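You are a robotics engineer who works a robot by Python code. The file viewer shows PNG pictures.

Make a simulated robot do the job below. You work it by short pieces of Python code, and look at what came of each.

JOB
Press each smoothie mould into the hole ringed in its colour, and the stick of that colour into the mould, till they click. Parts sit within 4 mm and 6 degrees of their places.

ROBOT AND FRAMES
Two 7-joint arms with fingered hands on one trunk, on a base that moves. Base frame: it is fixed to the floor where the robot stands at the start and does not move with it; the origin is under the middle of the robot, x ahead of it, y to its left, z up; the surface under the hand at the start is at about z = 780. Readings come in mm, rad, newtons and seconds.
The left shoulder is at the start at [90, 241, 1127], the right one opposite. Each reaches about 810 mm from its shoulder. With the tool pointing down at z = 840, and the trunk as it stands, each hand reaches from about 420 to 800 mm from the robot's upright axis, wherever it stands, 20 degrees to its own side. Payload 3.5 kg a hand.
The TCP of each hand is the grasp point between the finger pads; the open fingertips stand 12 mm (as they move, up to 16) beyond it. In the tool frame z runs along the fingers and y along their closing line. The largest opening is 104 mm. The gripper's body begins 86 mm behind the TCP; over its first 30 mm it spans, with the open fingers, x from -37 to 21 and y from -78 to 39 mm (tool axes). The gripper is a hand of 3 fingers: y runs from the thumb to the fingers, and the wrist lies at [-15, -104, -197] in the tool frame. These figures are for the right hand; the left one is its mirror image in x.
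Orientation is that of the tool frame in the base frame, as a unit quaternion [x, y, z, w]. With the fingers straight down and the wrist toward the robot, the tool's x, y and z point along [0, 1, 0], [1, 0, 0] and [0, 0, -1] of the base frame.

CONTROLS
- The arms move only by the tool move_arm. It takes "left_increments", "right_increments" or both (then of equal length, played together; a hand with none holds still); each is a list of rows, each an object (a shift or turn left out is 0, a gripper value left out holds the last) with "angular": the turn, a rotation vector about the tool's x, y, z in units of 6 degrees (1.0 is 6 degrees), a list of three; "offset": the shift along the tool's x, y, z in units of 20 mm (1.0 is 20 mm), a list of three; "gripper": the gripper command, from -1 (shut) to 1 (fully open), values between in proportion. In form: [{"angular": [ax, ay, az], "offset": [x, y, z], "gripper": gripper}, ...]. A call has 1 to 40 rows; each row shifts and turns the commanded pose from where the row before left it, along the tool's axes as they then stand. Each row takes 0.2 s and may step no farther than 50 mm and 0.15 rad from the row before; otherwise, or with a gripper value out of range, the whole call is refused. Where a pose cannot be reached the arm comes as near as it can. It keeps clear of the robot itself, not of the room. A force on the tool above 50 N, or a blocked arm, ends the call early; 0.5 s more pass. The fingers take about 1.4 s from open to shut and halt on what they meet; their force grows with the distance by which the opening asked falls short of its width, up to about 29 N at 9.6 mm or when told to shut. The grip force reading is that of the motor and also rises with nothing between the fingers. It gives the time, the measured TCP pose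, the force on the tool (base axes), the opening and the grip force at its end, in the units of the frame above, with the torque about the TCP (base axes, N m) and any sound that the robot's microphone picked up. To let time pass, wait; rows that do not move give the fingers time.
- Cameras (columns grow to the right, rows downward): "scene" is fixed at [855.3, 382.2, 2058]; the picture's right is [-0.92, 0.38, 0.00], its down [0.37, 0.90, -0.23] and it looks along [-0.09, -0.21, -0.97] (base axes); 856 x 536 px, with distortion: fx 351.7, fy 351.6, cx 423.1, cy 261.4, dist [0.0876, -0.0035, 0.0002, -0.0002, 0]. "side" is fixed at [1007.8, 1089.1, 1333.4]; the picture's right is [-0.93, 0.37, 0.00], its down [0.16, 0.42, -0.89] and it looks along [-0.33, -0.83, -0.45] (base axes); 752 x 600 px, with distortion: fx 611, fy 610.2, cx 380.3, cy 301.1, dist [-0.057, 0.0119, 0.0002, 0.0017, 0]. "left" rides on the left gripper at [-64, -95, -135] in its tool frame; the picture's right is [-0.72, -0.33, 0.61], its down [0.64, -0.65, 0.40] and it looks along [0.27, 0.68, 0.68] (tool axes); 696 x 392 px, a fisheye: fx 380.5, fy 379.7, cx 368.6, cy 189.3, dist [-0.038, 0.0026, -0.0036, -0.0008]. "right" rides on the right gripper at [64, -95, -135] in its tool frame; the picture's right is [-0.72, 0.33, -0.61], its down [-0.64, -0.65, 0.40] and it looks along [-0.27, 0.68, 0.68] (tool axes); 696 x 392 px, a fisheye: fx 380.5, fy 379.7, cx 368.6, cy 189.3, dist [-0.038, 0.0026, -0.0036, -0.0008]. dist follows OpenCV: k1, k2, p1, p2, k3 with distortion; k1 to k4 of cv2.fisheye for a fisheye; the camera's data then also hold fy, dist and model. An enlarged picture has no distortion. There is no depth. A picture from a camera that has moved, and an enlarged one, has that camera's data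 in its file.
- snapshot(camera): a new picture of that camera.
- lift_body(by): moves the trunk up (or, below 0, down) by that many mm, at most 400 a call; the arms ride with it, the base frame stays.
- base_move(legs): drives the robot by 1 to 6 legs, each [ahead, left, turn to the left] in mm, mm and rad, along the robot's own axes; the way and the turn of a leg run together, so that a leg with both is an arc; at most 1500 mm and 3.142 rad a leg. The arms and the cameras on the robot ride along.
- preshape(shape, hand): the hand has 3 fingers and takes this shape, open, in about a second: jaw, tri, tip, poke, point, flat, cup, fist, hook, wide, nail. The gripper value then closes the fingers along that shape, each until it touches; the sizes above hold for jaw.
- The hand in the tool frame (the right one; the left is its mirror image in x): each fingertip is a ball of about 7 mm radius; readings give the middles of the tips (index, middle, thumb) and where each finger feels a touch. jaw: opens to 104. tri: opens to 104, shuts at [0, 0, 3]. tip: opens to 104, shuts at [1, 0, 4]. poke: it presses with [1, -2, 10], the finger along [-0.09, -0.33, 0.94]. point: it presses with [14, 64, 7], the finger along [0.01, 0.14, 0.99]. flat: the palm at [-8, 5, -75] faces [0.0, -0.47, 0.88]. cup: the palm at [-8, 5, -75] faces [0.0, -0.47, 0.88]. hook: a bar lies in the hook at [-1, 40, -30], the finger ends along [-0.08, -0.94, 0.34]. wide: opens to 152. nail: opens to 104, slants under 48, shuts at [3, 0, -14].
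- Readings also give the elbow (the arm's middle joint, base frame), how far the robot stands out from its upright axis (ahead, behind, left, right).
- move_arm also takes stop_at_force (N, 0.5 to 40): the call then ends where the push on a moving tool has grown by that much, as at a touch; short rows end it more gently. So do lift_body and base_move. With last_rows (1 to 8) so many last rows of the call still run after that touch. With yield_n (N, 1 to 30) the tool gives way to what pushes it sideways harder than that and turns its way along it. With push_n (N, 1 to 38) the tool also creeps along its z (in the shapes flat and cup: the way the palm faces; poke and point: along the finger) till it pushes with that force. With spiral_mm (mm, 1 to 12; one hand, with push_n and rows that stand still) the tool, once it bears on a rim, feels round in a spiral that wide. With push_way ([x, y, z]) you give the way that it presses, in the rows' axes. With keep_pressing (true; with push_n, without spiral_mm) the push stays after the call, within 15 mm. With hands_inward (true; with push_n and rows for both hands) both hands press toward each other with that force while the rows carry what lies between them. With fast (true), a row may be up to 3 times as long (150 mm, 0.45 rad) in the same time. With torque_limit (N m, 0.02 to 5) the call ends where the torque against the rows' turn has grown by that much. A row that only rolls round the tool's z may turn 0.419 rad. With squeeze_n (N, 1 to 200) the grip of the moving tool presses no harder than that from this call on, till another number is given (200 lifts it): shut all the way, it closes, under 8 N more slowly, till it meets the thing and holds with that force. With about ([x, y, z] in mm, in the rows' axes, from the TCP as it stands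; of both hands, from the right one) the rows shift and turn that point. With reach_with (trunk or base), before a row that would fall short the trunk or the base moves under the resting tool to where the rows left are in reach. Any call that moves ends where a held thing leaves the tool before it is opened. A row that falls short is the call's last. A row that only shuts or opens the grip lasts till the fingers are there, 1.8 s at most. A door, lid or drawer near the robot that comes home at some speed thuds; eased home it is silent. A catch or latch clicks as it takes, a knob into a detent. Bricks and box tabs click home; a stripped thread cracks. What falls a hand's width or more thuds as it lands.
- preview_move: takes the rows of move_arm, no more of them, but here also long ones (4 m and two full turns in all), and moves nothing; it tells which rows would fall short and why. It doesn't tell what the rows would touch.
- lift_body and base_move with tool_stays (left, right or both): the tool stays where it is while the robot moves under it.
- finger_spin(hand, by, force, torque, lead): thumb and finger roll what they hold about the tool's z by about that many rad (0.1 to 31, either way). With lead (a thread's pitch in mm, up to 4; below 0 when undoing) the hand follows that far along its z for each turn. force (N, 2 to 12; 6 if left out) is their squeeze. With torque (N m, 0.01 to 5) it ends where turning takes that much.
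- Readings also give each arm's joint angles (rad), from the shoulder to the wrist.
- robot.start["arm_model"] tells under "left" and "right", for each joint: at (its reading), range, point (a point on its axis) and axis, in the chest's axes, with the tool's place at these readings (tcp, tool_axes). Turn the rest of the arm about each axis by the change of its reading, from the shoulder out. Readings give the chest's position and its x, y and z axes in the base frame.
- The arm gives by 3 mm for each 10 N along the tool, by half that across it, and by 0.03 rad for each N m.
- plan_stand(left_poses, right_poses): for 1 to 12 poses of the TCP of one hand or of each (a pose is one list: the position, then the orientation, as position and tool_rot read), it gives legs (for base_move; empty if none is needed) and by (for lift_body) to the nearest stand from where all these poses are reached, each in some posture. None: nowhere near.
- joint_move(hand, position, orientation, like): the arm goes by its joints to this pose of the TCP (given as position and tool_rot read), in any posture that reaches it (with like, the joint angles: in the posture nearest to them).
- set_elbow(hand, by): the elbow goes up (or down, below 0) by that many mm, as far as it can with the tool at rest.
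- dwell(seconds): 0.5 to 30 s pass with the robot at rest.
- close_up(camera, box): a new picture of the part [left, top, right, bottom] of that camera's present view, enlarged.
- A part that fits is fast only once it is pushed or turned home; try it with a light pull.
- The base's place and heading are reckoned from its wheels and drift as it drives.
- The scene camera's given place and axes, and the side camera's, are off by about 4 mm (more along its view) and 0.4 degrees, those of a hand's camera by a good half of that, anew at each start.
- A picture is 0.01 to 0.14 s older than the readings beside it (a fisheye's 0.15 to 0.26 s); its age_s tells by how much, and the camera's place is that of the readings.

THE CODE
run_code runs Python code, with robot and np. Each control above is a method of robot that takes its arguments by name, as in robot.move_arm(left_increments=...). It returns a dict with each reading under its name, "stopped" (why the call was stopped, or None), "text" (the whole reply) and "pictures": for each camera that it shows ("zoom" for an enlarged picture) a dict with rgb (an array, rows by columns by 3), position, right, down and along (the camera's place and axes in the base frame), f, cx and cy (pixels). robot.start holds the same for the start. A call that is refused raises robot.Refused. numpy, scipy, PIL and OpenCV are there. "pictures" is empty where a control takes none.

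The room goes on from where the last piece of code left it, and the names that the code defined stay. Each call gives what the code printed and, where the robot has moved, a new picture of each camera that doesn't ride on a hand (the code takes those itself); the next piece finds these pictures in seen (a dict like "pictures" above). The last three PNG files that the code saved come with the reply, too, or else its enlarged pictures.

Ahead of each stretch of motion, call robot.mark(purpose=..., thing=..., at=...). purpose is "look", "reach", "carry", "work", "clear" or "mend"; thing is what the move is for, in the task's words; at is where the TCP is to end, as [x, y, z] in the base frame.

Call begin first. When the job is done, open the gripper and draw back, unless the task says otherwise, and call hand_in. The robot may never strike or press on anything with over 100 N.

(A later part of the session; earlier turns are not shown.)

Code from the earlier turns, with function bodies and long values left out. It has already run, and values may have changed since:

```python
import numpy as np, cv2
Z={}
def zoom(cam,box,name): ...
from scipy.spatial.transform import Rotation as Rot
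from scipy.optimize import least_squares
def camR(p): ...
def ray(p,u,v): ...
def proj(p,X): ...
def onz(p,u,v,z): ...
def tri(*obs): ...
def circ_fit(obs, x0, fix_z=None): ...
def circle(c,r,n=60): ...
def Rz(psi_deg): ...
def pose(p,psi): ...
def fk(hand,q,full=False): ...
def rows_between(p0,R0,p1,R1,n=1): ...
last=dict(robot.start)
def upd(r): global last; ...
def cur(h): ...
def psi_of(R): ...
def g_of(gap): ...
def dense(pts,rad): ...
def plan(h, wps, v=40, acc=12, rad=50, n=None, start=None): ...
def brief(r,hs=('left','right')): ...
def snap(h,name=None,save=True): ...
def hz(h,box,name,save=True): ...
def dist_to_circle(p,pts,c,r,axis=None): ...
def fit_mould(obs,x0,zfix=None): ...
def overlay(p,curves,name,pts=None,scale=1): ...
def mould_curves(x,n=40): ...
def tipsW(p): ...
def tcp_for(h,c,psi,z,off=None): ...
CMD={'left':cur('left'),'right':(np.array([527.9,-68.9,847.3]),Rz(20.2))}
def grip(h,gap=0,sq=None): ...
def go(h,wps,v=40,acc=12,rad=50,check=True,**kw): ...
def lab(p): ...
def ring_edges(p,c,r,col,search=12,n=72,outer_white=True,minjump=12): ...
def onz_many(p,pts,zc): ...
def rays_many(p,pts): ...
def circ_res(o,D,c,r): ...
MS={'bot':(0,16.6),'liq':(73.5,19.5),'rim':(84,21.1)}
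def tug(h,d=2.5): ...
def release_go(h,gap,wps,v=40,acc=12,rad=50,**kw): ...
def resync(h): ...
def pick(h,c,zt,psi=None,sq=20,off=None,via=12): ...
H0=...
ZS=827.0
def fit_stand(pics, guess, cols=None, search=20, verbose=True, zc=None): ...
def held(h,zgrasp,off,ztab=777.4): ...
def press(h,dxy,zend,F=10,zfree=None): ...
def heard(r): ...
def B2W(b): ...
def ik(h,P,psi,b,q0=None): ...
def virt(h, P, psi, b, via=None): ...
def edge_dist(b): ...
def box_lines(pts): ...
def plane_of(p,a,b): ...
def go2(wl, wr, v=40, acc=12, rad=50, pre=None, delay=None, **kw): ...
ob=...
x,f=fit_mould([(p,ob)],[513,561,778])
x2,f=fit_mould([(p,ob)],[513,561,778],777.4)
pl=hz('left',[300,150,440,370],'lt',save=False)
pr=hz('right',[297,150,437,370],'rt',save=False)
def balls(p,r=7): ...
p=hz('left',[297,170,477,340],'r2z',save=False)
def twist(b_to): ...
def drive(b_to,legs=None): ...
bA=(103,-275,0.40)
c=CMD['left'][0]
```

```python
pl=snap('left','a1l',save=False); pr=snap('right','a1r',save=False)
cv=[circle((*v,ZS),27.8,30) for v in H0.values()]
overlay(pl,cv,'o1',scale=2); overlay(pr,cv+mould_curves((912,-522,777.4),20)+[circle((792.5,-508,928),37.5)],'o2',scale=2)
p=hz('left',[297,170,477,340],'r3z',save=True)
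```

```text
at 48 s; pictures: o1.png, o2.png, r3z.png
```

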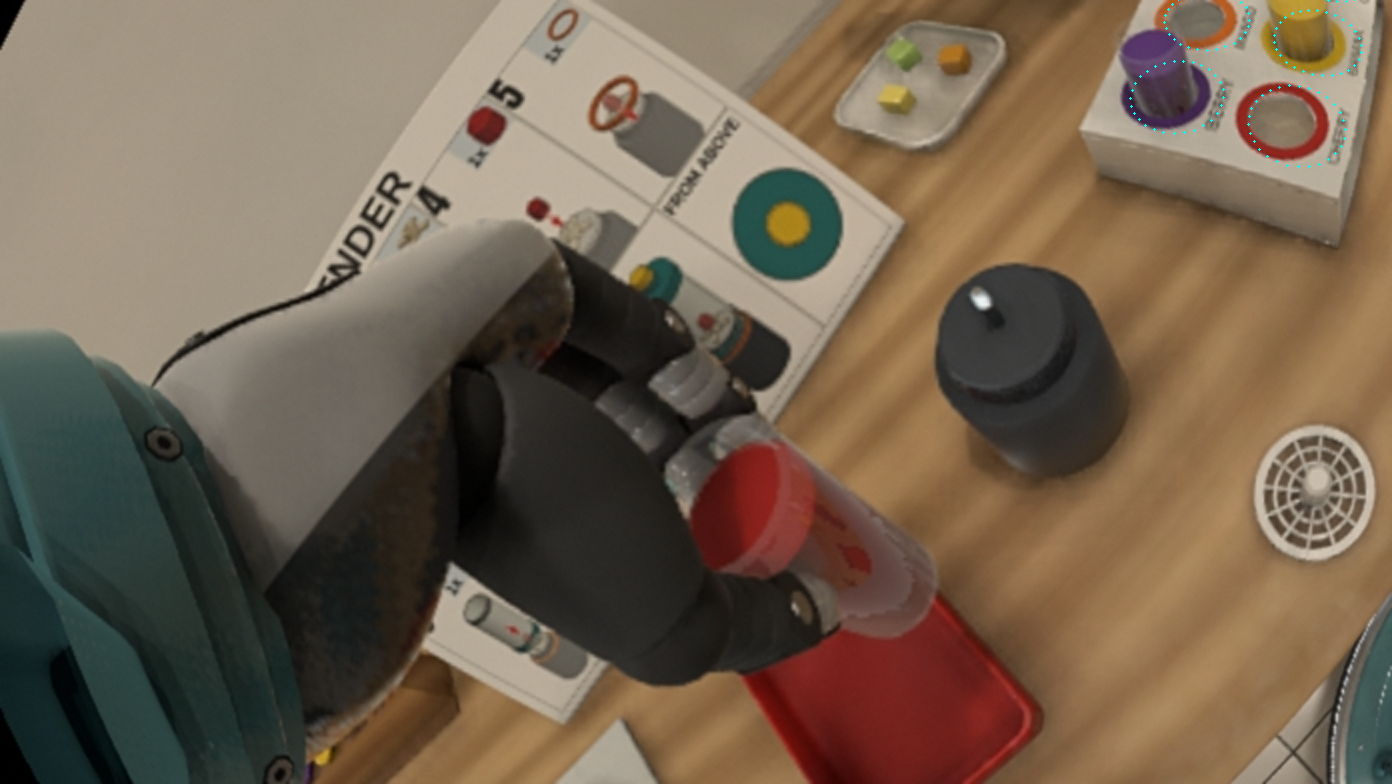

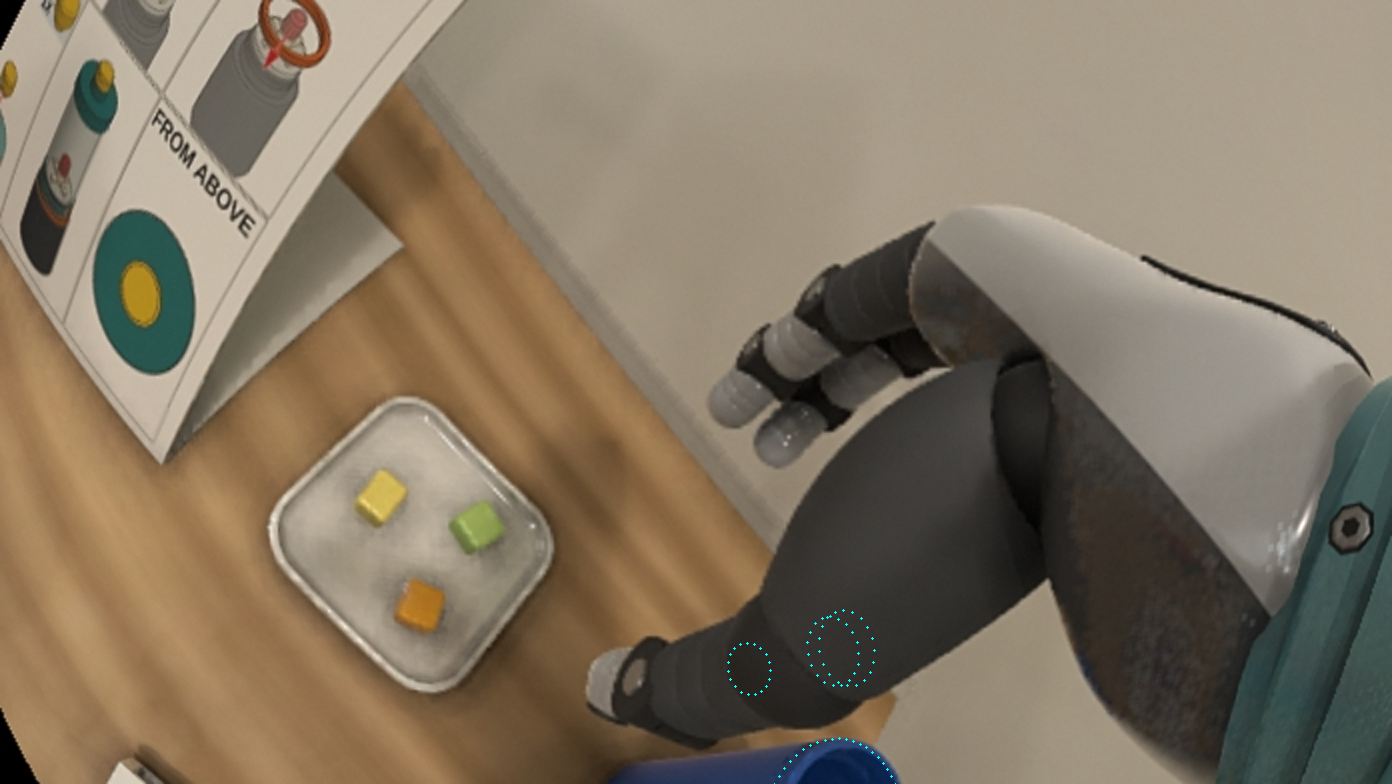

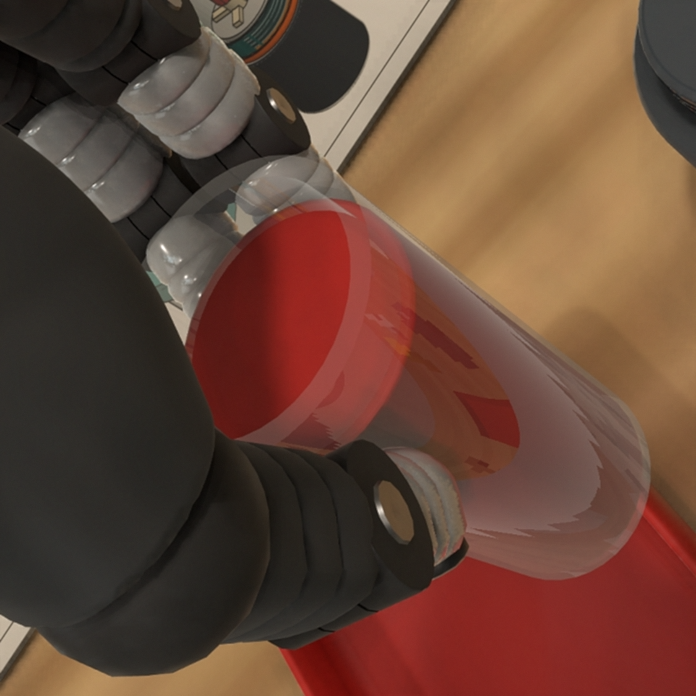

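```python
CAL={'left':np.zeros(6),'right':np.zeros(6)}
def corr(p,d=None):
    d=CAL[p['hand']] if d is None else d
    q=dict(p); R=p['R']; Q=Rot.from_rotvec(R@np.radians(d[3:6])).as_matrix()
    raw=p.get('raw') or {k:np.array(p[k],float) for k in ('position','right','down','along')}
    q['raw']=raw; q['position']=raw['position']+R@d[:3]
    for kk in ('right','down','along'): q[kk]=Q@raw[kk]
    return q
ob1=ob
ob2={'liq':[(197,350),(225,275),(270,232),(330,213),(362,218),(421,320),(403,400),(330,477)],'bot':[(660,480),(645,540),(615,573),(570,588),(645,425)],'rim':[(290,169),(240,183),(190,220),(377,280),(352,385),(300,440)]}
p1,p2=Z['r1z'],Z['r2z']
def mres(p,ob,x):
    out=[]
    for kk,pts in ob.items(): out+=dist_to_circle(p,pts,(x[0],x[1],x[2]+MS[kk][0]),MS[kk][1])
    return np.array(out)
cg=p2['tcp']+p2['R']@np.array([2.0,-1.8,0])
def res(v):
    d=v[:6]
    return np.r_[mres(corr(p1,d),ob1,(v[6],v[7],777.4))/2.5,mres(corr(p2,d),ob2,(v[8],v[9],777.4))/2.5,(v[8:10]-cg[:2])/0.7,(v[6:8]-v[8:10])/1.5,d[:3]/4,d[3:6]/0.25]
s=least_squares(res,[0,0,0,0,0,0,514,561,514,561],diff_step=None,x_scale=[1,1,1,.1,.1,.1,1,1,1,1],jac='3-point'); print(s.x.round(2).tolist(),cg); print(s.fun.round(1))
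CAL['left']=s.x[:6]
overlay(corr(p2),mould_curves((*s.x[8:10],777.4)),'o1',tipsW(p2))
q=corr(Z['lt']); overlay(q,balls(q),'o2',tipsW(q))
print(fit_stand([corr(pl)],(0,0,0),search=8,zc=3))
```

```text
[-2.05, -11.02, -2.68, -1.52, 0.24, -0.04, 512.51, 560.92, 514.81, 562.57] [514.5 562.3 847.7]
[-1.8 -1.2 -2.6 -1.6 -0.2  1.7  0.6  0.4 -1.1 -2.3 -2.3 -3.9 -3.7 -2.6  0.4 -1.3 -0.1 -2.5 -0.3  2.3 -2.4 -0.4 -0.5 -0.5  0.2  0.7  0.1 -2.5  1.6
  3.5  4.3  4.   0.1  1.4  0.2 -0.  -1.7 -2.9 -6.9  0.4  0.3 -1.5 -1.1 -0.5 -2.8 -0.7 -6.1  1.  -0.2]
stand fit [9.465, -5.635, -0.009, 827.018] {'yellow': 56, 'red': 72, 'orange': 31, 'purple': 50} med res 0.48
(array([  9.5,  -5.6,  -0. , 827. ]), {'brown': array([ 555.5, -483.6]), 'yellow': array([ 548.6, -417.2]), 'red': array([ 541.9, -350.9]), 'orange': array([ 621. , -409.9]), 'purple': array([ 614.2, -343.5]), 'green': array([ 627.8, -476.1])})
at 48 s; pictures: o1.png, o2.png
```

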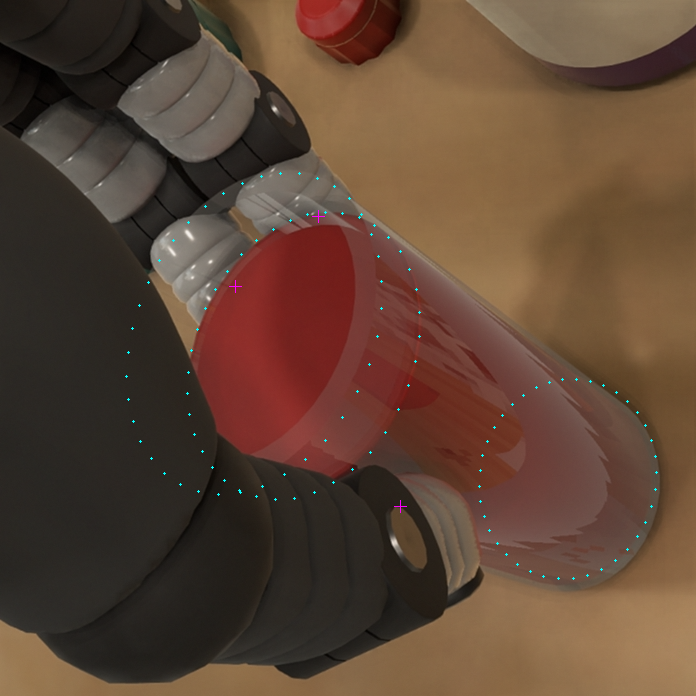

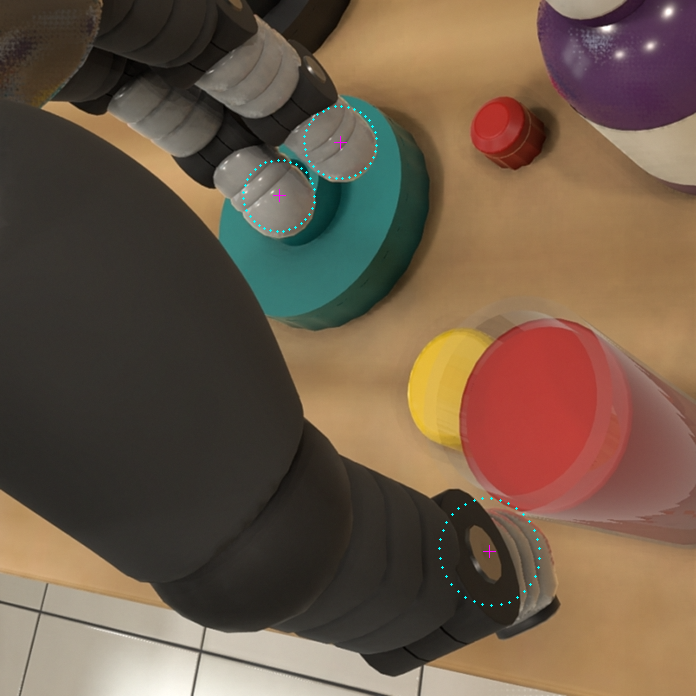

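```python
CAL['left']=np.zeros(6)
xs,Hh=fit_stand([pl],(0,0,0),search=8,zc=3); print(Hh['red'])
tgt=np.array(H0['red'])+0.6*xs[:2]
gl=tcp_for('left',tgt,-36,915,(2,-1.8)); gr=tcp_for('right',(912,-522),-55,910,(-2,-1.2))
robot.mark(purpose='carry',thing='red (cherry) smoothie mould',at=[gl[0],gl[1],853])
r=go2([(495,-200,995,-28),(gl[0],gl[1],985,-36),gl],[(gr[0],gr[1],1005,-55),gr],v=34,acc=9,rad={'left':55,'right':55})
pl=snap('left','a2l',save=False); plz=hz('left',[300,120,580,390],'a2lz',save=False)
overlay(plz,[circle((*(np.array(v)+0.6*xs[:2]),ZS),27.8,30) for v in H0.values()],'o1')
p=hz('right',[220,200,380,360],'g1z',save=False)
overlay(p,mould_curves((912,-522,777.4)),'o2',tipsW(p))
zoom('side',[295,160,385,245],'side1')
```

```text
stand fit [12.733, -6.614, 0.002, 818.378] {'yellow': 56, 'red': 72, 'orange': 31, 'purple': 49} med res 0.21
[ 544.5 -352.4]
left p [ 541.1 -353.5  914.9] psi -36.0 tilt [-0.2 -0.5] F [1.1, -0.3, -1.1] M [0.0, -0.02, 0.03] gap 28.4 grip 20.2
right p [ 914.6 -522.3  908.9] psi -54.9 tilt [-0.1  0.4] F [0.5, -0.6, 0.0] M [0.02, 0.03, 0.0] gap 67.2 grip 0.0
  > left_touch: [[-5.3, 18.7, 4.3], [8.1, 15.8, 4.1], [-0.8, -19.1, 2.2]]
  > left joints allow a turn about the tool's z of: [1.222, -0.524]
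  > right joints allow a turn about the tool's z of: [0.175, -1.571]
t 51.9 base [106.1, -280.2, 0.407]
at 52 s; pictures: scene, side, o1.png, o2.png, side1.png
```

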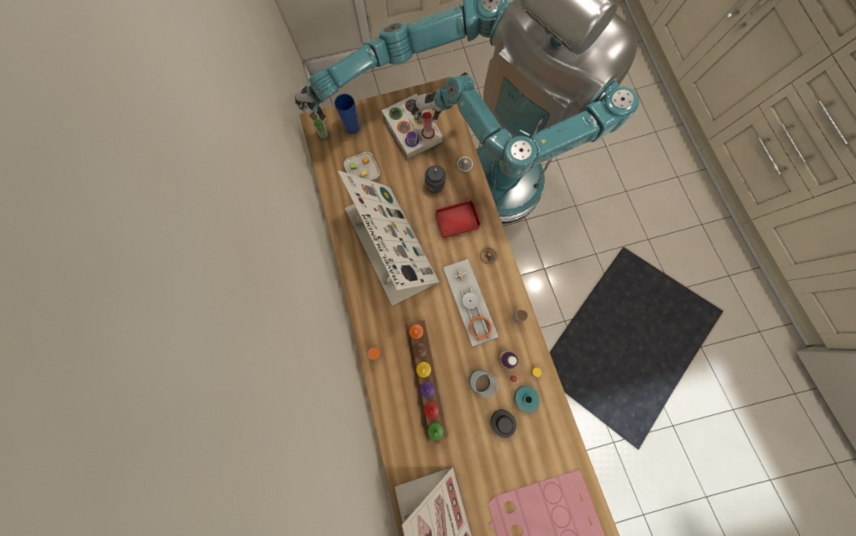

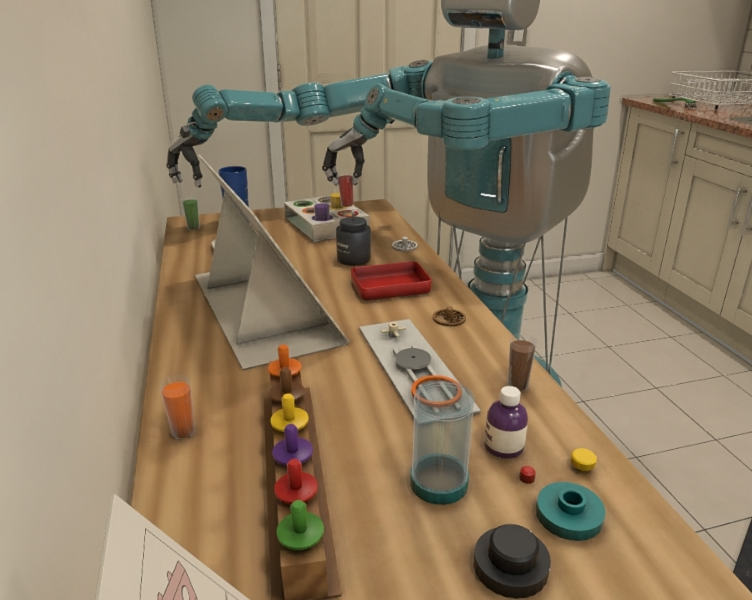

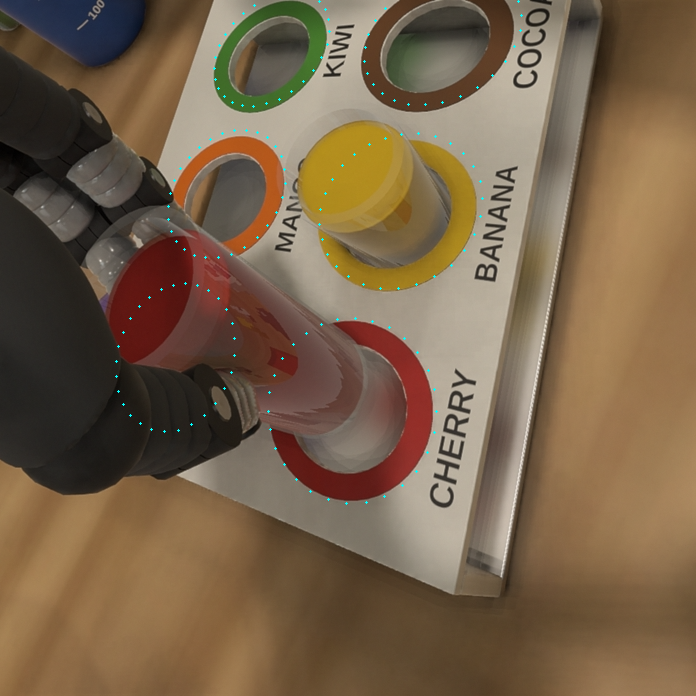

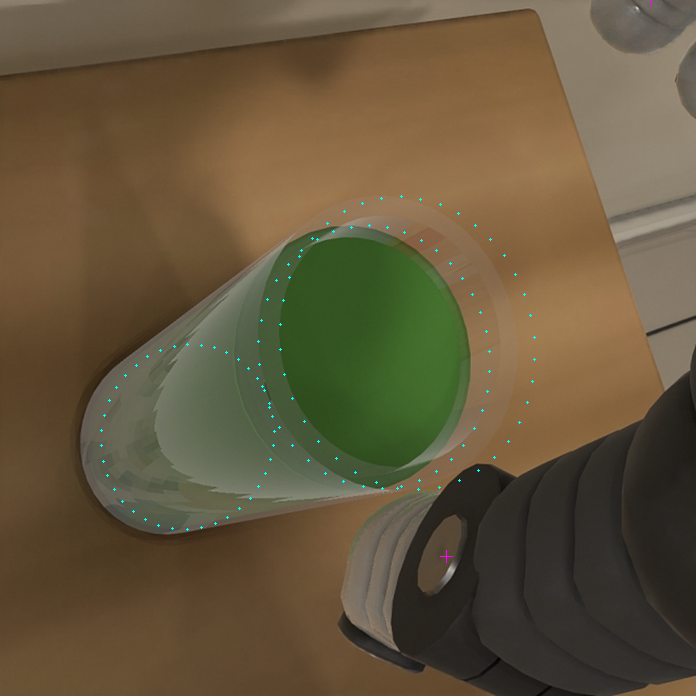

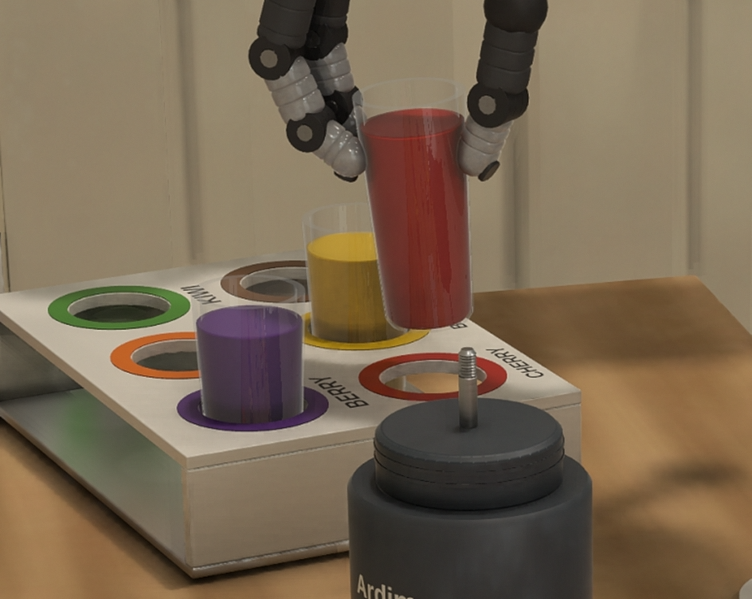

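```python
cenS=np.mean(list(H0.values()),0)
def holes(x):
    c,s=np.cos(x[2]),np.sin(x[2]); A=np.array([[c,-s],[s,c]])
    return {k:cenS+A@(np.array(v)-cenS)+x[:2] for k,v in H0.items()}
def ring_obs(p,x,se):
    Hh=holes(x); out=[]
    for col in H0:
        e=ring_edges(p,(*Hh[col],x[3]),27.8,col,se)
        if len(e)>=8: out.append((col,e))
    return out
OBS=[]
for nm,se in (('a1l',6),('a2lz',14)):
    p=Z[nm]; xs_,_=fit_stand([p],(8,-4,0),search=se,zc=0.01); o=ring_obs(p,xs_,4)
    OBS.append((p,[(col,rays_many(p,e)) for col,e in o]))
def calres(p,obs,d,Hh,zs=ZS):
    R=p['R']; Q=Rot.from_rotvec(R@np.radians(d[3:6])).as_matrix(); o=np.array(p['position'])+R@d[:3]
    return np.concatenate([circ_res(o,D@Q.T,(*Hh[col],zs),27.8) for col,D in obs])
def res(v):
    d=v[:6]; Hh=holes([v[6],v[7],v[8]/100])
    return np.concatenate([calres(p,o,d,Hh)/0.6 for p,o in OBS]+[d[:3]/3.5,d[3:]/0.3])
s=least_squares(res,np.r_[np.zeros(6),8,-4,0],loss='soft_l1'); print(s.x.round(2).tolist(),np.median(np.abs(s.fun))*.6)
J=s.jac; print(np.sqrt(np.diag(np.linalg.inv(J.T@J))).round(2).tolist())
hz('left',[297,170,497,360],'r4z')
zoom('scene',[398,95,458,155],'sc1')
```

```text
stand fit [12.744, -6.651, 0.002, 818.33] {'yellow': 56, 'red': 72, 'orange': 31, 'purple': 49} med res 0.21
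stand fit [11.206, -3.529, 0.006, 821.486] {'brown': 50, 'yellow': 52, 'red': 52, 'orange': 47, 'green': 60} med res 0.08
[5.42, 6.77, -6.52, 0.12, -0.38, 0.07, 18.77, -4.36, 0.54] 0.13073967512663032
[3.46, 2.04, 0.43, 0.08, 0.06, 0.28, 1.2, 4.6, 0.5]
at 52 s; pictures: r4z.png, sc1.png
```

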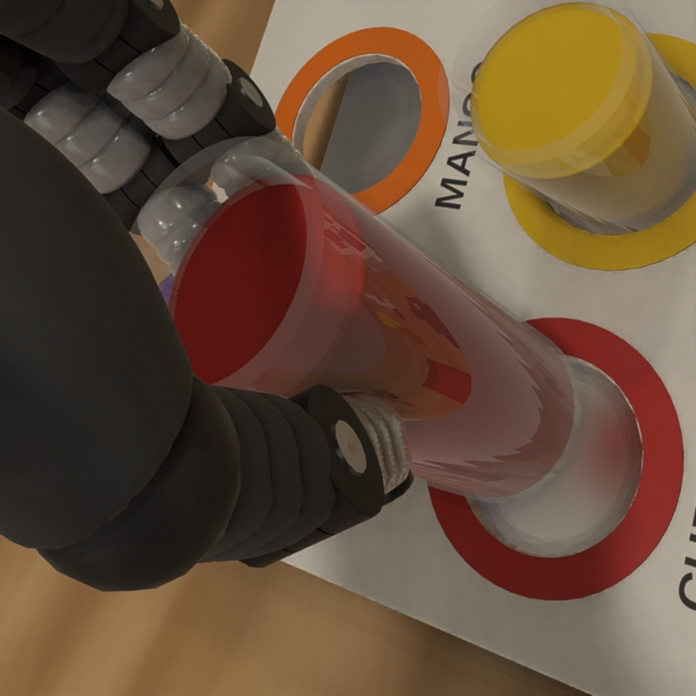

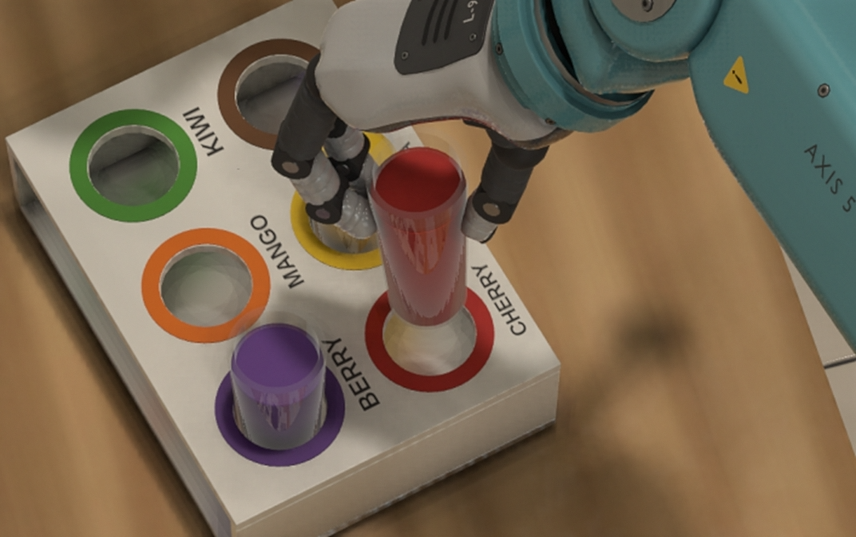

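```python
def align(p,guess,search=14):
    # shift/turn the picture's camera so that the rings fall on H0 (stand frame)
    x,_=fit_stand([p],guess,search=search,zc=0.02 if 'hand' in p else 0.15,verbose=False)
    c,s=np.cos(-x[2]),np.sin(-x[2]); A=np.array([[c,-s,0],[s,c,0],[0,0,1]]); C=np.array([*cenS,ZS]); q=dict(p); q.pop('raw',None)
    q['position']=C+A@(np.array(p['position'])-C-np.array([x[0],x[1],x[3]-ZS]))
    for kk in ('right','down','along'): q[kk]=A@np.array(p[kk])
    return q,x
def axis_frame(tx,ty):
    return Rot.from_rotvec(np.radians([-ty,tx,0])).as_matrix()   # top leans by tx deg toward +x, ty toward +y
def circ3(B,Rm,h,r,n=181):
    t=np.linspace(0,2*np.pi,n); return B+np.c_[r*np.cos(t),r*np.sin(t),np.full(n,h)]@Rm.T
def d2curve(uv,pts):
    out=[]; n=len(uv)-1; cen=uv.mean(0)
    for q in pts:
        q=np.array(q,float); i=np.argmin(np.linalg.norm(uv[:-1]-q,axis=1)); t=uv[i+1]-uv[(i-1)%n]; t/=np.linalg.norm(t); nn=np.array([t[1],-t[0]])
        if nn@(uv[i]-cen)<0: nn=-nn
        out.append(nn@(q-uv[i]))
    return out
def d2hull(uv,pts):
    hull=cv2.convexHull(uv.astype(np.float32)); return [-cv2.pointPolygonTest(hull,(float(u),float(v)),True) for u,v in pts]
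def fit_held(obs,x0,shape=None,zsig=1.0):
    shape=shape or MS
    def res(x):
        Rm=axis_frame(x[3],x[4]); out=[]
        for p,d in obs:
            sc_=np.linalg.norm(x[:3]-p['position'])/p['f']; U={kk:proj(p,circ3(x[:3],Rm,*shape[kk])) for kk in shape}
            for kk,pts in d.items():
                e=d2hull(np.vstack([U['bot'],U['rim']]),pts) if kk=='sil' else d2curve(U[kk],pts)
                out+=[v*sc_/0.3 for v in e]
        return out+[(x[2]-x0[2])/zsig]
    s=least_squares(res,x0,jac='3-point',diff_step=None,loss='soft_l1',x_scale=1.0) if False else least_squares(lambda y:res(np.array(x0)+y-100),np.full(5,100.),diff_step=1e-3,loss='soft_l1')
    return np.array(x0)+s.x-100,np.round(s.fun*0.3,1)
def held_curves(x,shape=None): return [circ3(x[:3],axis_frame(x[3],x[4]),h,r,41) for h,r in (shape or MS).values()]
qs,xa=align(Z['side1'],(-3,-7,0)); qc,xb=align(Z['sc1'],(-3,-7,0)); qh,xc=align(Z['r4z'],(11,-3,0)); print(xa,xb,xc)
obs=[(qs,{'sil':[(369,180),(376,250),(383,305),(469,200),(472,260),(473,305)],'bot':[(430,331),(400,326),(460,325)],'rim':[(412,78),(380,83),(445,81)],'liq':[(412,109),(380,116),(448,111),(412,137)]}),
     (qc,{'bot':[(428,326),(398,314),(455,315)],'sil':[(380,240),(385,280),(467,245),(466,280)],'liq':[(420,147),(385,162),(452,160)]}),
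     (qh,{'bot':[(574,400),(560,450),(530,485),(495,497),(562,360)],'sil':[(400,238),(480,296),(440,478)],'rim':[(240,136),(190,156),(322,240),(300,315),(260,368)],'liq':[(300,176),(240,196),(195,245),(364,270)]})]
x,f=fit_held(obs,[*H0['red'],844.6,0,0]); print(x,'hole',H0['red']); print(f)
overlay(qs,held_curves(x),'o1'); overlay(qc,held_curves(x),'o2'); overlay(qh,held_curves(x),'o3')
```

```text
[ -3.2 -11.4  -0.  824.8] [ -5.1 -11.6  -0.  820.7] [ 11.1  -3.5   0.  821.6]
[ 531.5 -349.9  848.8    4.1    0.3] hole (531.9, -345.7)
[-2.7 -1.2 -0.6 -0.1  0.3  0.1 -0.1 -1.6  0.1 -0.  -0.2 -0.6 -0.6 -1.2 -0.6 -0.8 -2.1 -1.8 -1.3 -2.1 -0.6 -0.4 -0.4 -0.1 -0.8 -0.6 -2.3 -2.8 -1.8
 -0.4 -2.1 -1.3 -1.7 -1.6  0.5  0.2  0.2 -0.9 -2.  -0.2 -1.6 -1.8  1.3  1.3]
at 52 s; pictures: o1.png, o2.png, o3.png
```

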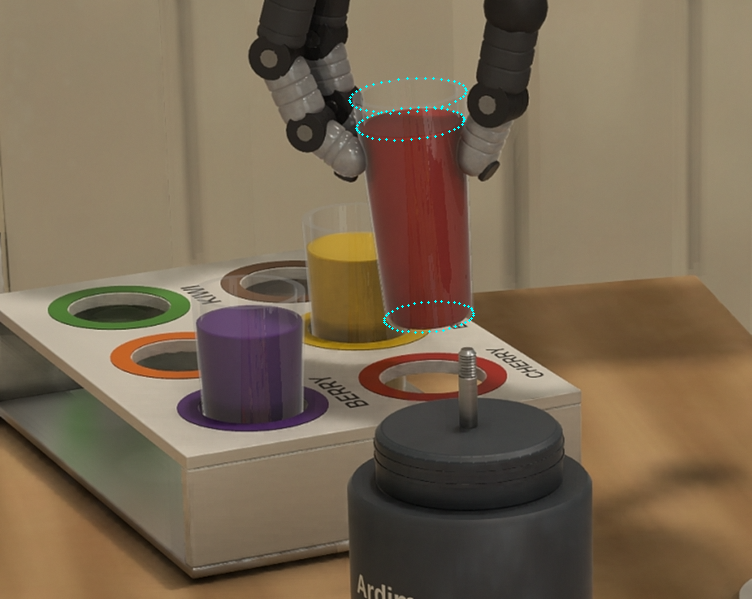

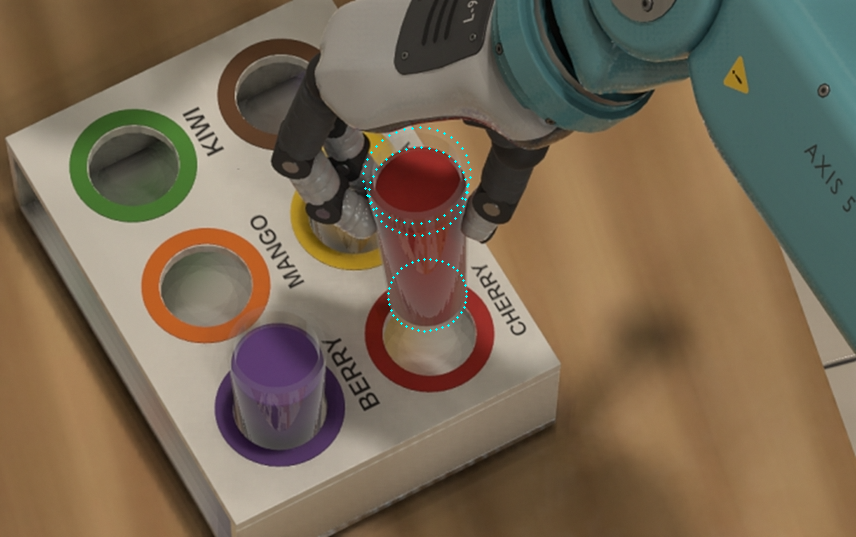

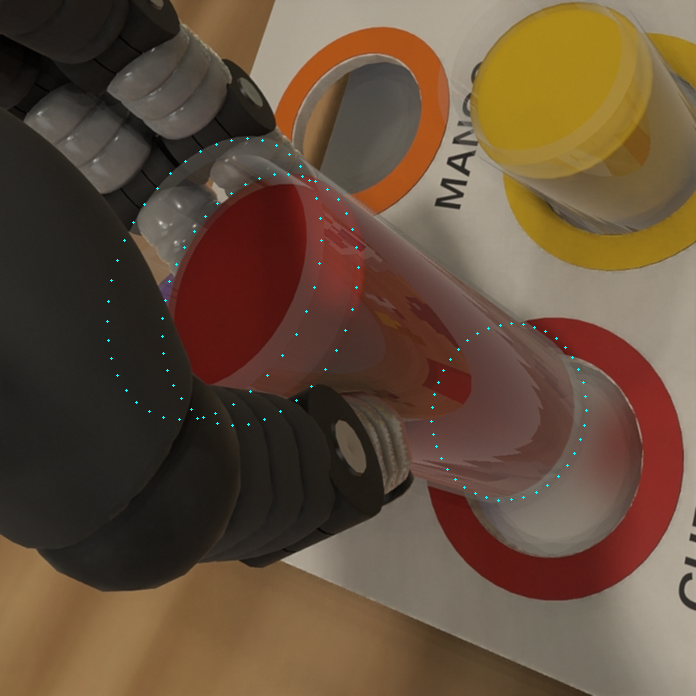

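```python
for sh in [{'bot':(0,15.9),'liq':(73.5,18.8),'rim':(84,20.5)},{'bot':(0,15.4),'liq':(72.5,18.3),'rim':(83,20.0)},{'bot':(0,15.6),'liq':(71,18.4),'rim':(81,20.1)}]:
    x,f=fit_held(obs,[*H0['red'],846,0,0],sh,zsig=3); print(x,np.abs(f).mean().round(2)); print(f)
    for i in range(3): print('   without',i,fit_held([o for j,o in enumerate(obs) if j!=i],[*H0['red'],846,0,0],sh,zsig=3)[0])
```

```text
[ 531.4 -349.4  848.9    3.9   -0.5] 0.69
[-1.8 -0.3  0.3  0.3  0.7  0.5  0.3 -1.1  0.5  0.2 -0.  -0.5 -0.4 -0.9 -0.5 -0.  -1.6 -1.  -1.  -1.1  0.4  0.1  0.   0.1 -0.4 -0.4 -1.5 -2.3 -1.4
 -0.2 -1.  -0.9 -0.9 -1.1  0.6  0.6 -0.  -0.5 -1.1  0.  -1.1 -1.1  1.3  0.3]
   without 0 [ 532.1 -349.3  850.3    2.9   -0.3]
   without 1 [ 531.8 -348.6  848.9    3.8   -1.2]
   without 2 [ 530.6 -351.4  848.3    3.9    1.1]
[ 531.3 -349.1  849.8    3.9   -1.2] 0.56
[-1.2  0.4  1.1  0.8  1.1  0.9  1.4 -0.   1.5  0.5  0.3 -0.3 -0.  -0.6 -0.2  0.4 -0.7 -0.1 -0.4 -0.4  1.1  0.6  0.4  0.3 -0.2 -0.1 -0.6 -1.4 -0.7
  0.2 -0.1 -0.7 -0.3 -0.6  0.7  1.  -0.2 -0.2 -0.2  0.1 -0.6 -0.4  1.3  0.4]
   without 0 [ 531.5 -349.1  850.4    3.5   -1.1]
   without 1 [ 531.6 -349.   849.7    3.8   -1.3]
   without 2 [ 530.9 -350.   849.3    3.5   -0.6]
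[ 531.3 -349.   851.3    4.2   -1.2] 0.65
[-1.5  0.3  1.1  0.7  0.9  0.6  2.7  1.2  2.8  1.   0.9  0.2 -0.  -0.6 -0.2  0.3 -0.1  0.2 -0.  -0.7  1.1  0.5  0.1  0.4 -0.3  0.1 -0.1 -0.8 -0.4
  0.1  0.1 -0.7 -0.3 -0.9  1.   1.3 -0.3 -0.4 -0.4  0.1 -0.7 -0.6  1.5  0.5]
   without 0 [ 531.4 -349.   851.5    4.1   -1.3]
   without 1 [ 531.3 -349.   851.2    4.4   -1.3]
   without 2 [ 531.3 -349.3  850.9    3.3   -1. ]
at 52 s; pictures: none, as the robot has not moved
```

```python
def press2(h,dfoot,lean,foot_below,zend,F=10,n0=3,step=5.):
    # dfoot: shift wanted for the foot; lean: (tx,ty) deg of the held thing; foot_below: foot's distance under the TCP
    p0,_=cur(h); R0=CMD[h][1]; Q=axis_frame(*lean).T
    a=axis_frame(*lean)@np.array([0,0,1.]); foot=p0-a*foot_below
    p1=foot+np.array([dfoot[0],dfoot[1],-6])+Q@(p0-foot); R1=Q@R0
    rows=rows_between(p0,R0,p1,R1,n0); n=int(np.ceil((p1[2]-zend)/step))
    rows+=rows_between(p1,R1,(p1[0],p1[1],zend),R1,n)
    rows=[{k:[float(x) for x in v] for k,v in r_.items()} for r_ in rows]
    t=robot.preview_move(**{h+'_increments':rows})['text']
    if not t.startswith('every row is in reach'): print('PREVIEW:',t); raise RuntimeError('preview')
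    r=upd(robot.move_arm(**{h+'_increments':rows},stop_at_force=F))
    CMD[h]=(np.array([p1[0],p1[1],cur(h)[0][2] if r['stopped'] else zend]),R1); brief(r,(h,)); return r
def tug(h,d=4.0):
    z0=cur(h)[0][2]; o=[float(v) for v in CMD[h][1].T@np.array([0,0,d/2/20])]
    rows=[{'offset':o}]*2+[{'offset':[0,0,0]}]*3
    r=upd(robot.move_arm(**{h+'_increments':rows})); CMD[h]=(CMD[h][0]+[0,0,d-2],CMD[h][1]); brief(r,(h,)); print('rose',round(cur(h)[0][2]-z0,1)); return r
robot.mark(purpose='work',thing='red (cherry) mould into the cherry hole',at=[537,-349,853])
r=press2('left',(0.6,3.4),(3.7,-0.9),70,843)
if heard(r): r=tug('left',4.0)
zoom('side',[295,170,385,255],'side1')
```

```text
STOPPED: stopped in row 17 (left hand): the force on the tool changed by as much as was asked; the commanded pose now lies on the row's line, as far along as the tool got
left p [ 536.6 -349.2  852.7] psi -36.0 tilt [ 3.4 -1.2] F [0.8, -0.9, 2.7] M [0.03, 0.01, -0.01] gap 28.1 grip 19.7
  > left_touch: [[-5.5, 16.6, 4.3], [9.2, 15.3, 3.5], [-0.2, -19.9, 3.0]]
  > left joints allow a turn about the tool's z of: [1.396, -0.698]
  > heard: snap
  > stopped in row 17 (left hand): the force on the tool changed by as much as was asked; the commanded pose now lies on the row's line, as far along as the tool got
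t 56.0 base [106.1, -280.2, 0.407]
left p [ 537.3 -347.9  852.2] psi -36.1 tilt [ 3.4 -1.1] F [1.4, -3.9, -5.7] M [-0.02, -0.01, 0.03] gap 28.0 grip 20.2
  > left_mean force: [0.88, -3.28, -5.6]
  > left_touch: [[-5.0, 17.6, 3.9], [8.7, 14.5, 3.1], [-1.3, -19.8, 2.9]]
  > right_mean force: [-0.06, -0.23, -0.15]
  > left joints allow a turn about the tool's z of: [1.396, -0.698]
t 57.1 base [106.1, -280.2, 0.407]
rose -0.5
at 57 s; pictures: scene, side, side1.png
```

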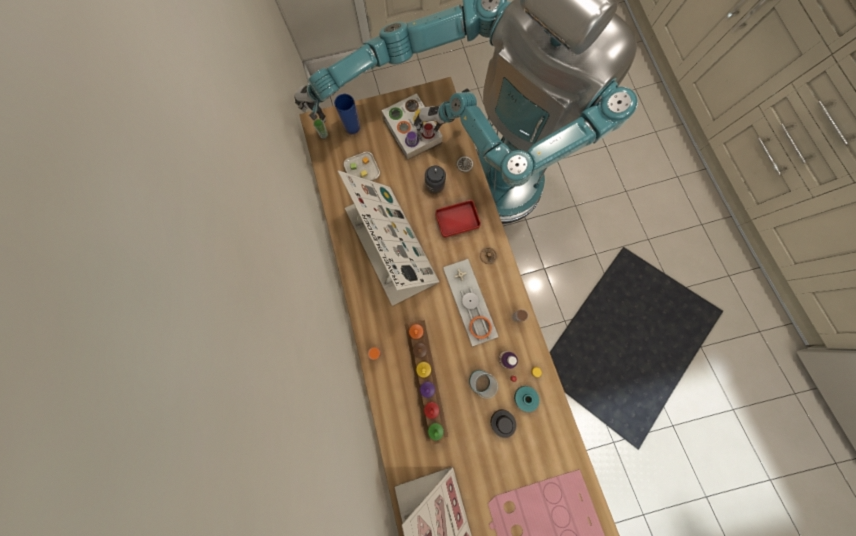

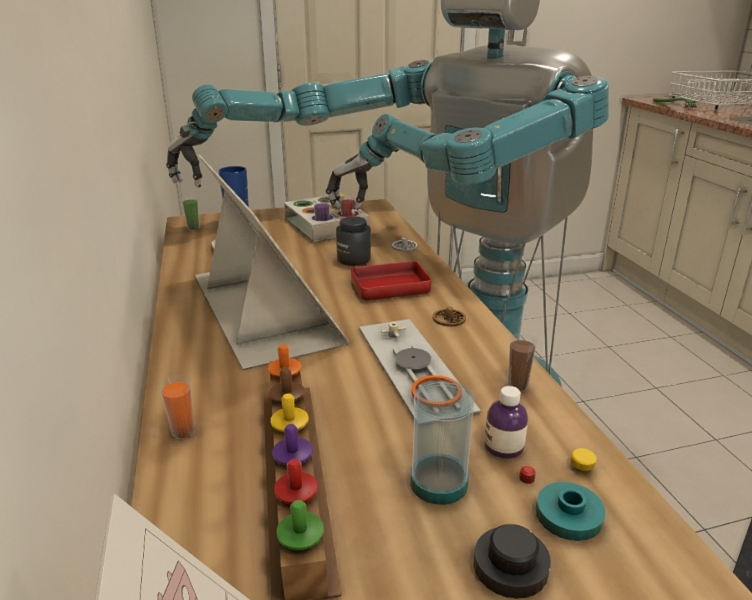

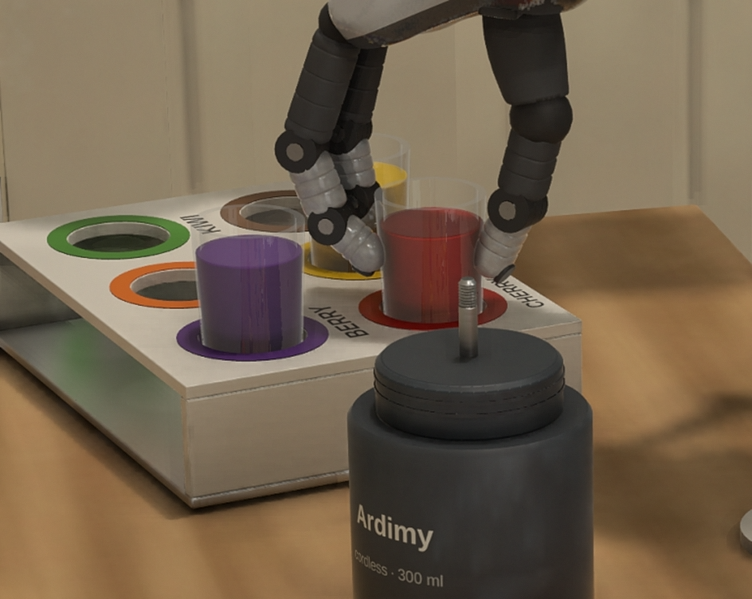

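```python
p=hz('left',[300,100,580,390],'a3lz',save=False); xs_,_=fit_stand([p],(11,-3,0),search=14,zc=0.01)
OBS.append((p,[(col,rays_many(p,e)) for col,e in ring_obs(p,xs_,4)]))
cg=p['tcp']+p['R']@np.array([2.0,-1.8,3]); print(cg)
def res(v):
    d=v[:6]; Hh=holes([v[6],v[7],v[8]/100])
    return np.concatenate([calres(p_,o,d,Hh+0 if False else Hh)/(1.5 if i==0 else 0.6) for i,(p_,o) in enumerate(OBS)]+[d[:3]/5,d[3:]/0.3,(Hh['red']-cg[:2])/0.1])
s=least_squares(res,np.r_[0,-6,-6,0,0,0,5,0,0.]); print(s.x.round(2).tolist(),np.median(np.abs(s.fun))*.6)
CAL['left']=s.x[:6]; ODO=np.array([s.x[6],s.x[7],s.x[8]/100])
print('red mould at pick, calibrated',fit_mould([(corr(Z['r1z']),ob1)],[513,561,778]))
p=hz('right',[220,200,380,360],'g2z',save=False)
ob={'liq':[(300,233),(340,226),(410,250),(455,300),(471,360),(458,425),(425,468),(385,488),(235,340),(252,410)],'bot':[(80,440),(92,490),(125,522),(168,534),(90,398)],'rim':[(380,195),(450,218),(497,275),(516,345),(498,425),(325,208)]}
x,f=fit_mould([(Z['g1z'],ob)],[912,-522,778]); print(x,f); xg=x
overlay(p,mould_curves(x),'o1',tipsW(p))
q=corr(Z['lt']); overlay(q,balls(q),'o2',tipsW(q))
```

```text
stand fit [11.284, -4.299, 0.005, 821.455] {'brown': 24, 'yellow': 53, 'red': 24, 'orange': 31, 'green': 37} med res 0.09
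[ 537.2 -345.3  849.1]
[-0.67, -5.9, -5.89, 0.14, 0.18, -0.31, 6.11, 0.86, 1.04] 0.28849879703728937
red mould at pick, calibrated (array([510.8, 562.2, 776. ]), array([-2. , -0.6, -3.7, -1.4,  1.2,  1.6, -3.9, -1.1, -2. , -3.6, -1.1, -1.4,  0.3,  1.8,  1.8,  1. ,  2.4, -1.8,  2.7,  7.4]))
[ 913.1 -518.4  777.8] [ 3.2 -0.6 -4.4 -1.6 -0.   0.5  1.   0.6 -0.  -5.4  0.1  0.4  0.   2.2  0.6  0.7  1.4 -0.2 -0.  -1.1  0.6]
at 57 s; pictures: o1.png, o2.png
```

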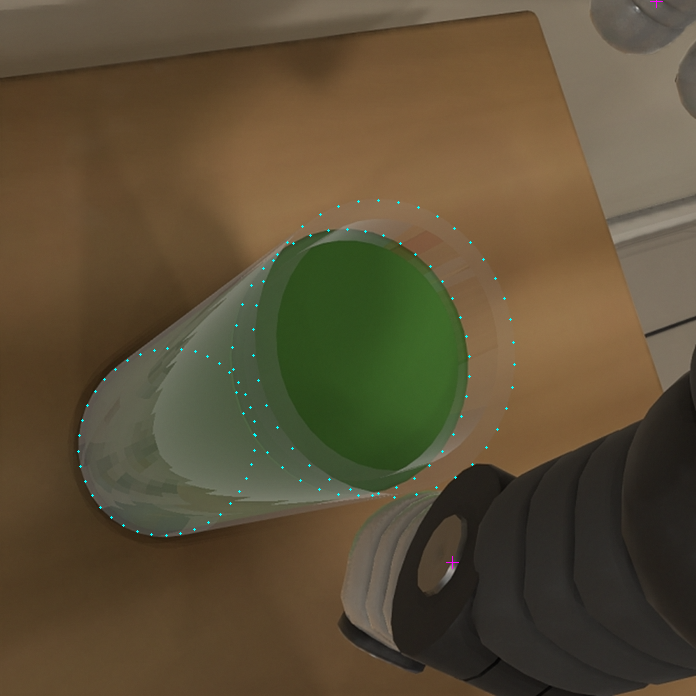

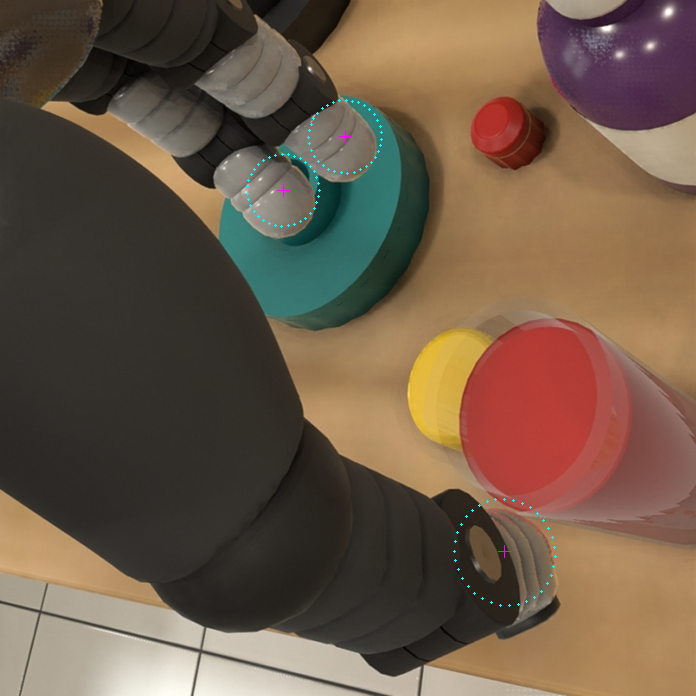

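```python
def res(v):
    d=v[:6]; Hh=holes([v[6],v[7],v[8]/100]); q=corr(Z['lt'],d); e=(proj(q,tipsW(q)[:2])-np.array([(338,146),(276,202)])).ravel()/5.4
    q1=corr(Z['r1z'],d)
    return np.concatenate([calres(p_,o,d,Hh)/(3 if i==0 else 1.5) for i,(p_,o) in enumerate(OBS)]+[d[:3]/5,d[3:]/0.3,(Hh['red']-cg[:2])/0.8,e/0.6])
s=least_squares(res,np.r_[0,-6,-6,0,0,0,5,0,0.]); print(s.x.round(2).tolist(),s.fun[-6:].round(1))
CAL['left']=s.x[:6]; ODO=np.array([s.x[6],s.x[7],s.x[8]/100])
print('red mould at pick, calibrated',fit_mould([(corr(Z['r1z']),ob1)],[513,561,778])[0])
c=CMD['left'][0]
robot.mark(purpose='clear',thing='red (cherry) mould',at=[500,-40,1000])
r=release_go('left',64,[(c[0],c[1],990,-36),(500,-40,1000,-10,68)],rad=70,v=42,acc=12)
robot.mark(purpose='reach',thing='green (kiwi) smoothie mould',at=[915,-518,848])
r=pick('right',xg[:2],848,off=(-2,-1.8))
zR=cur('right')[0][2]
p=hz('right',[260,170,440,340],'g3z',save=False)
overlay(p,mould_curves(xg),'o1',tipsW(p))
```

```text
[-1.65, -4.65, -5.48, 0.08, 0.18, -0.13, 6.41, -1.19, 0.71] [ 0.8 -2.4  1.1 -0.   1.  -0.7]
red mould at pick, calibrated [513.  562.  775.6]
left p [ 497.9  -38.5 1000.3] psi -10.2 tilt [-0.1 -0.2] F [-0.3, 0.5, 0.1] M [0.02, 0.02, 0.01] gap 67.7 grip 0.1
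  > left joints allow a turn about the tool's z of: [3.665, -2.793]
t 62.1 base [106.1, -280.2, 0.407]
right p [ 916.4 -518.8  847.7] psi -54.9 tilt [-0.1  0.4] F [-0.2, -0.1, 0.7] M [0.02, 0.0, -0.03] gap 67.2 grip 0.1
  > right joints allow a turn about the tool's z of: [0.0, -1.571]
t 63.8 base [106.1, -280.2, 0.407]
right p [ 916.3 -519.1  847.2] psi -54.9 tilt [-0.1  0.4] F [0.4, -0.2, -0.3] M [0.0, 0.03, 0.02] gap 30.2 grip 13.9
  > left_mean force: [-0.09, 0.2, 0.15]
  > right_mean force: [-0.09, -0.18, 0.3]
  > right_touch: [[3.9, 13.9, 3.0], [-11.5, 14.1, 4.9], [0.2, -21.3, 1.6]]
  > right joints allow a turn about the tool's z of: [0.0, -1.571]
t 65.8 base [106.1, -280.2, 0.407]
[[6.3, 18.3, 2.9], [-10.9, 19.2, 4.3], [1.3, -27.1, 2.8]]
at 66 s; pictures: scene, side, o1.png
```

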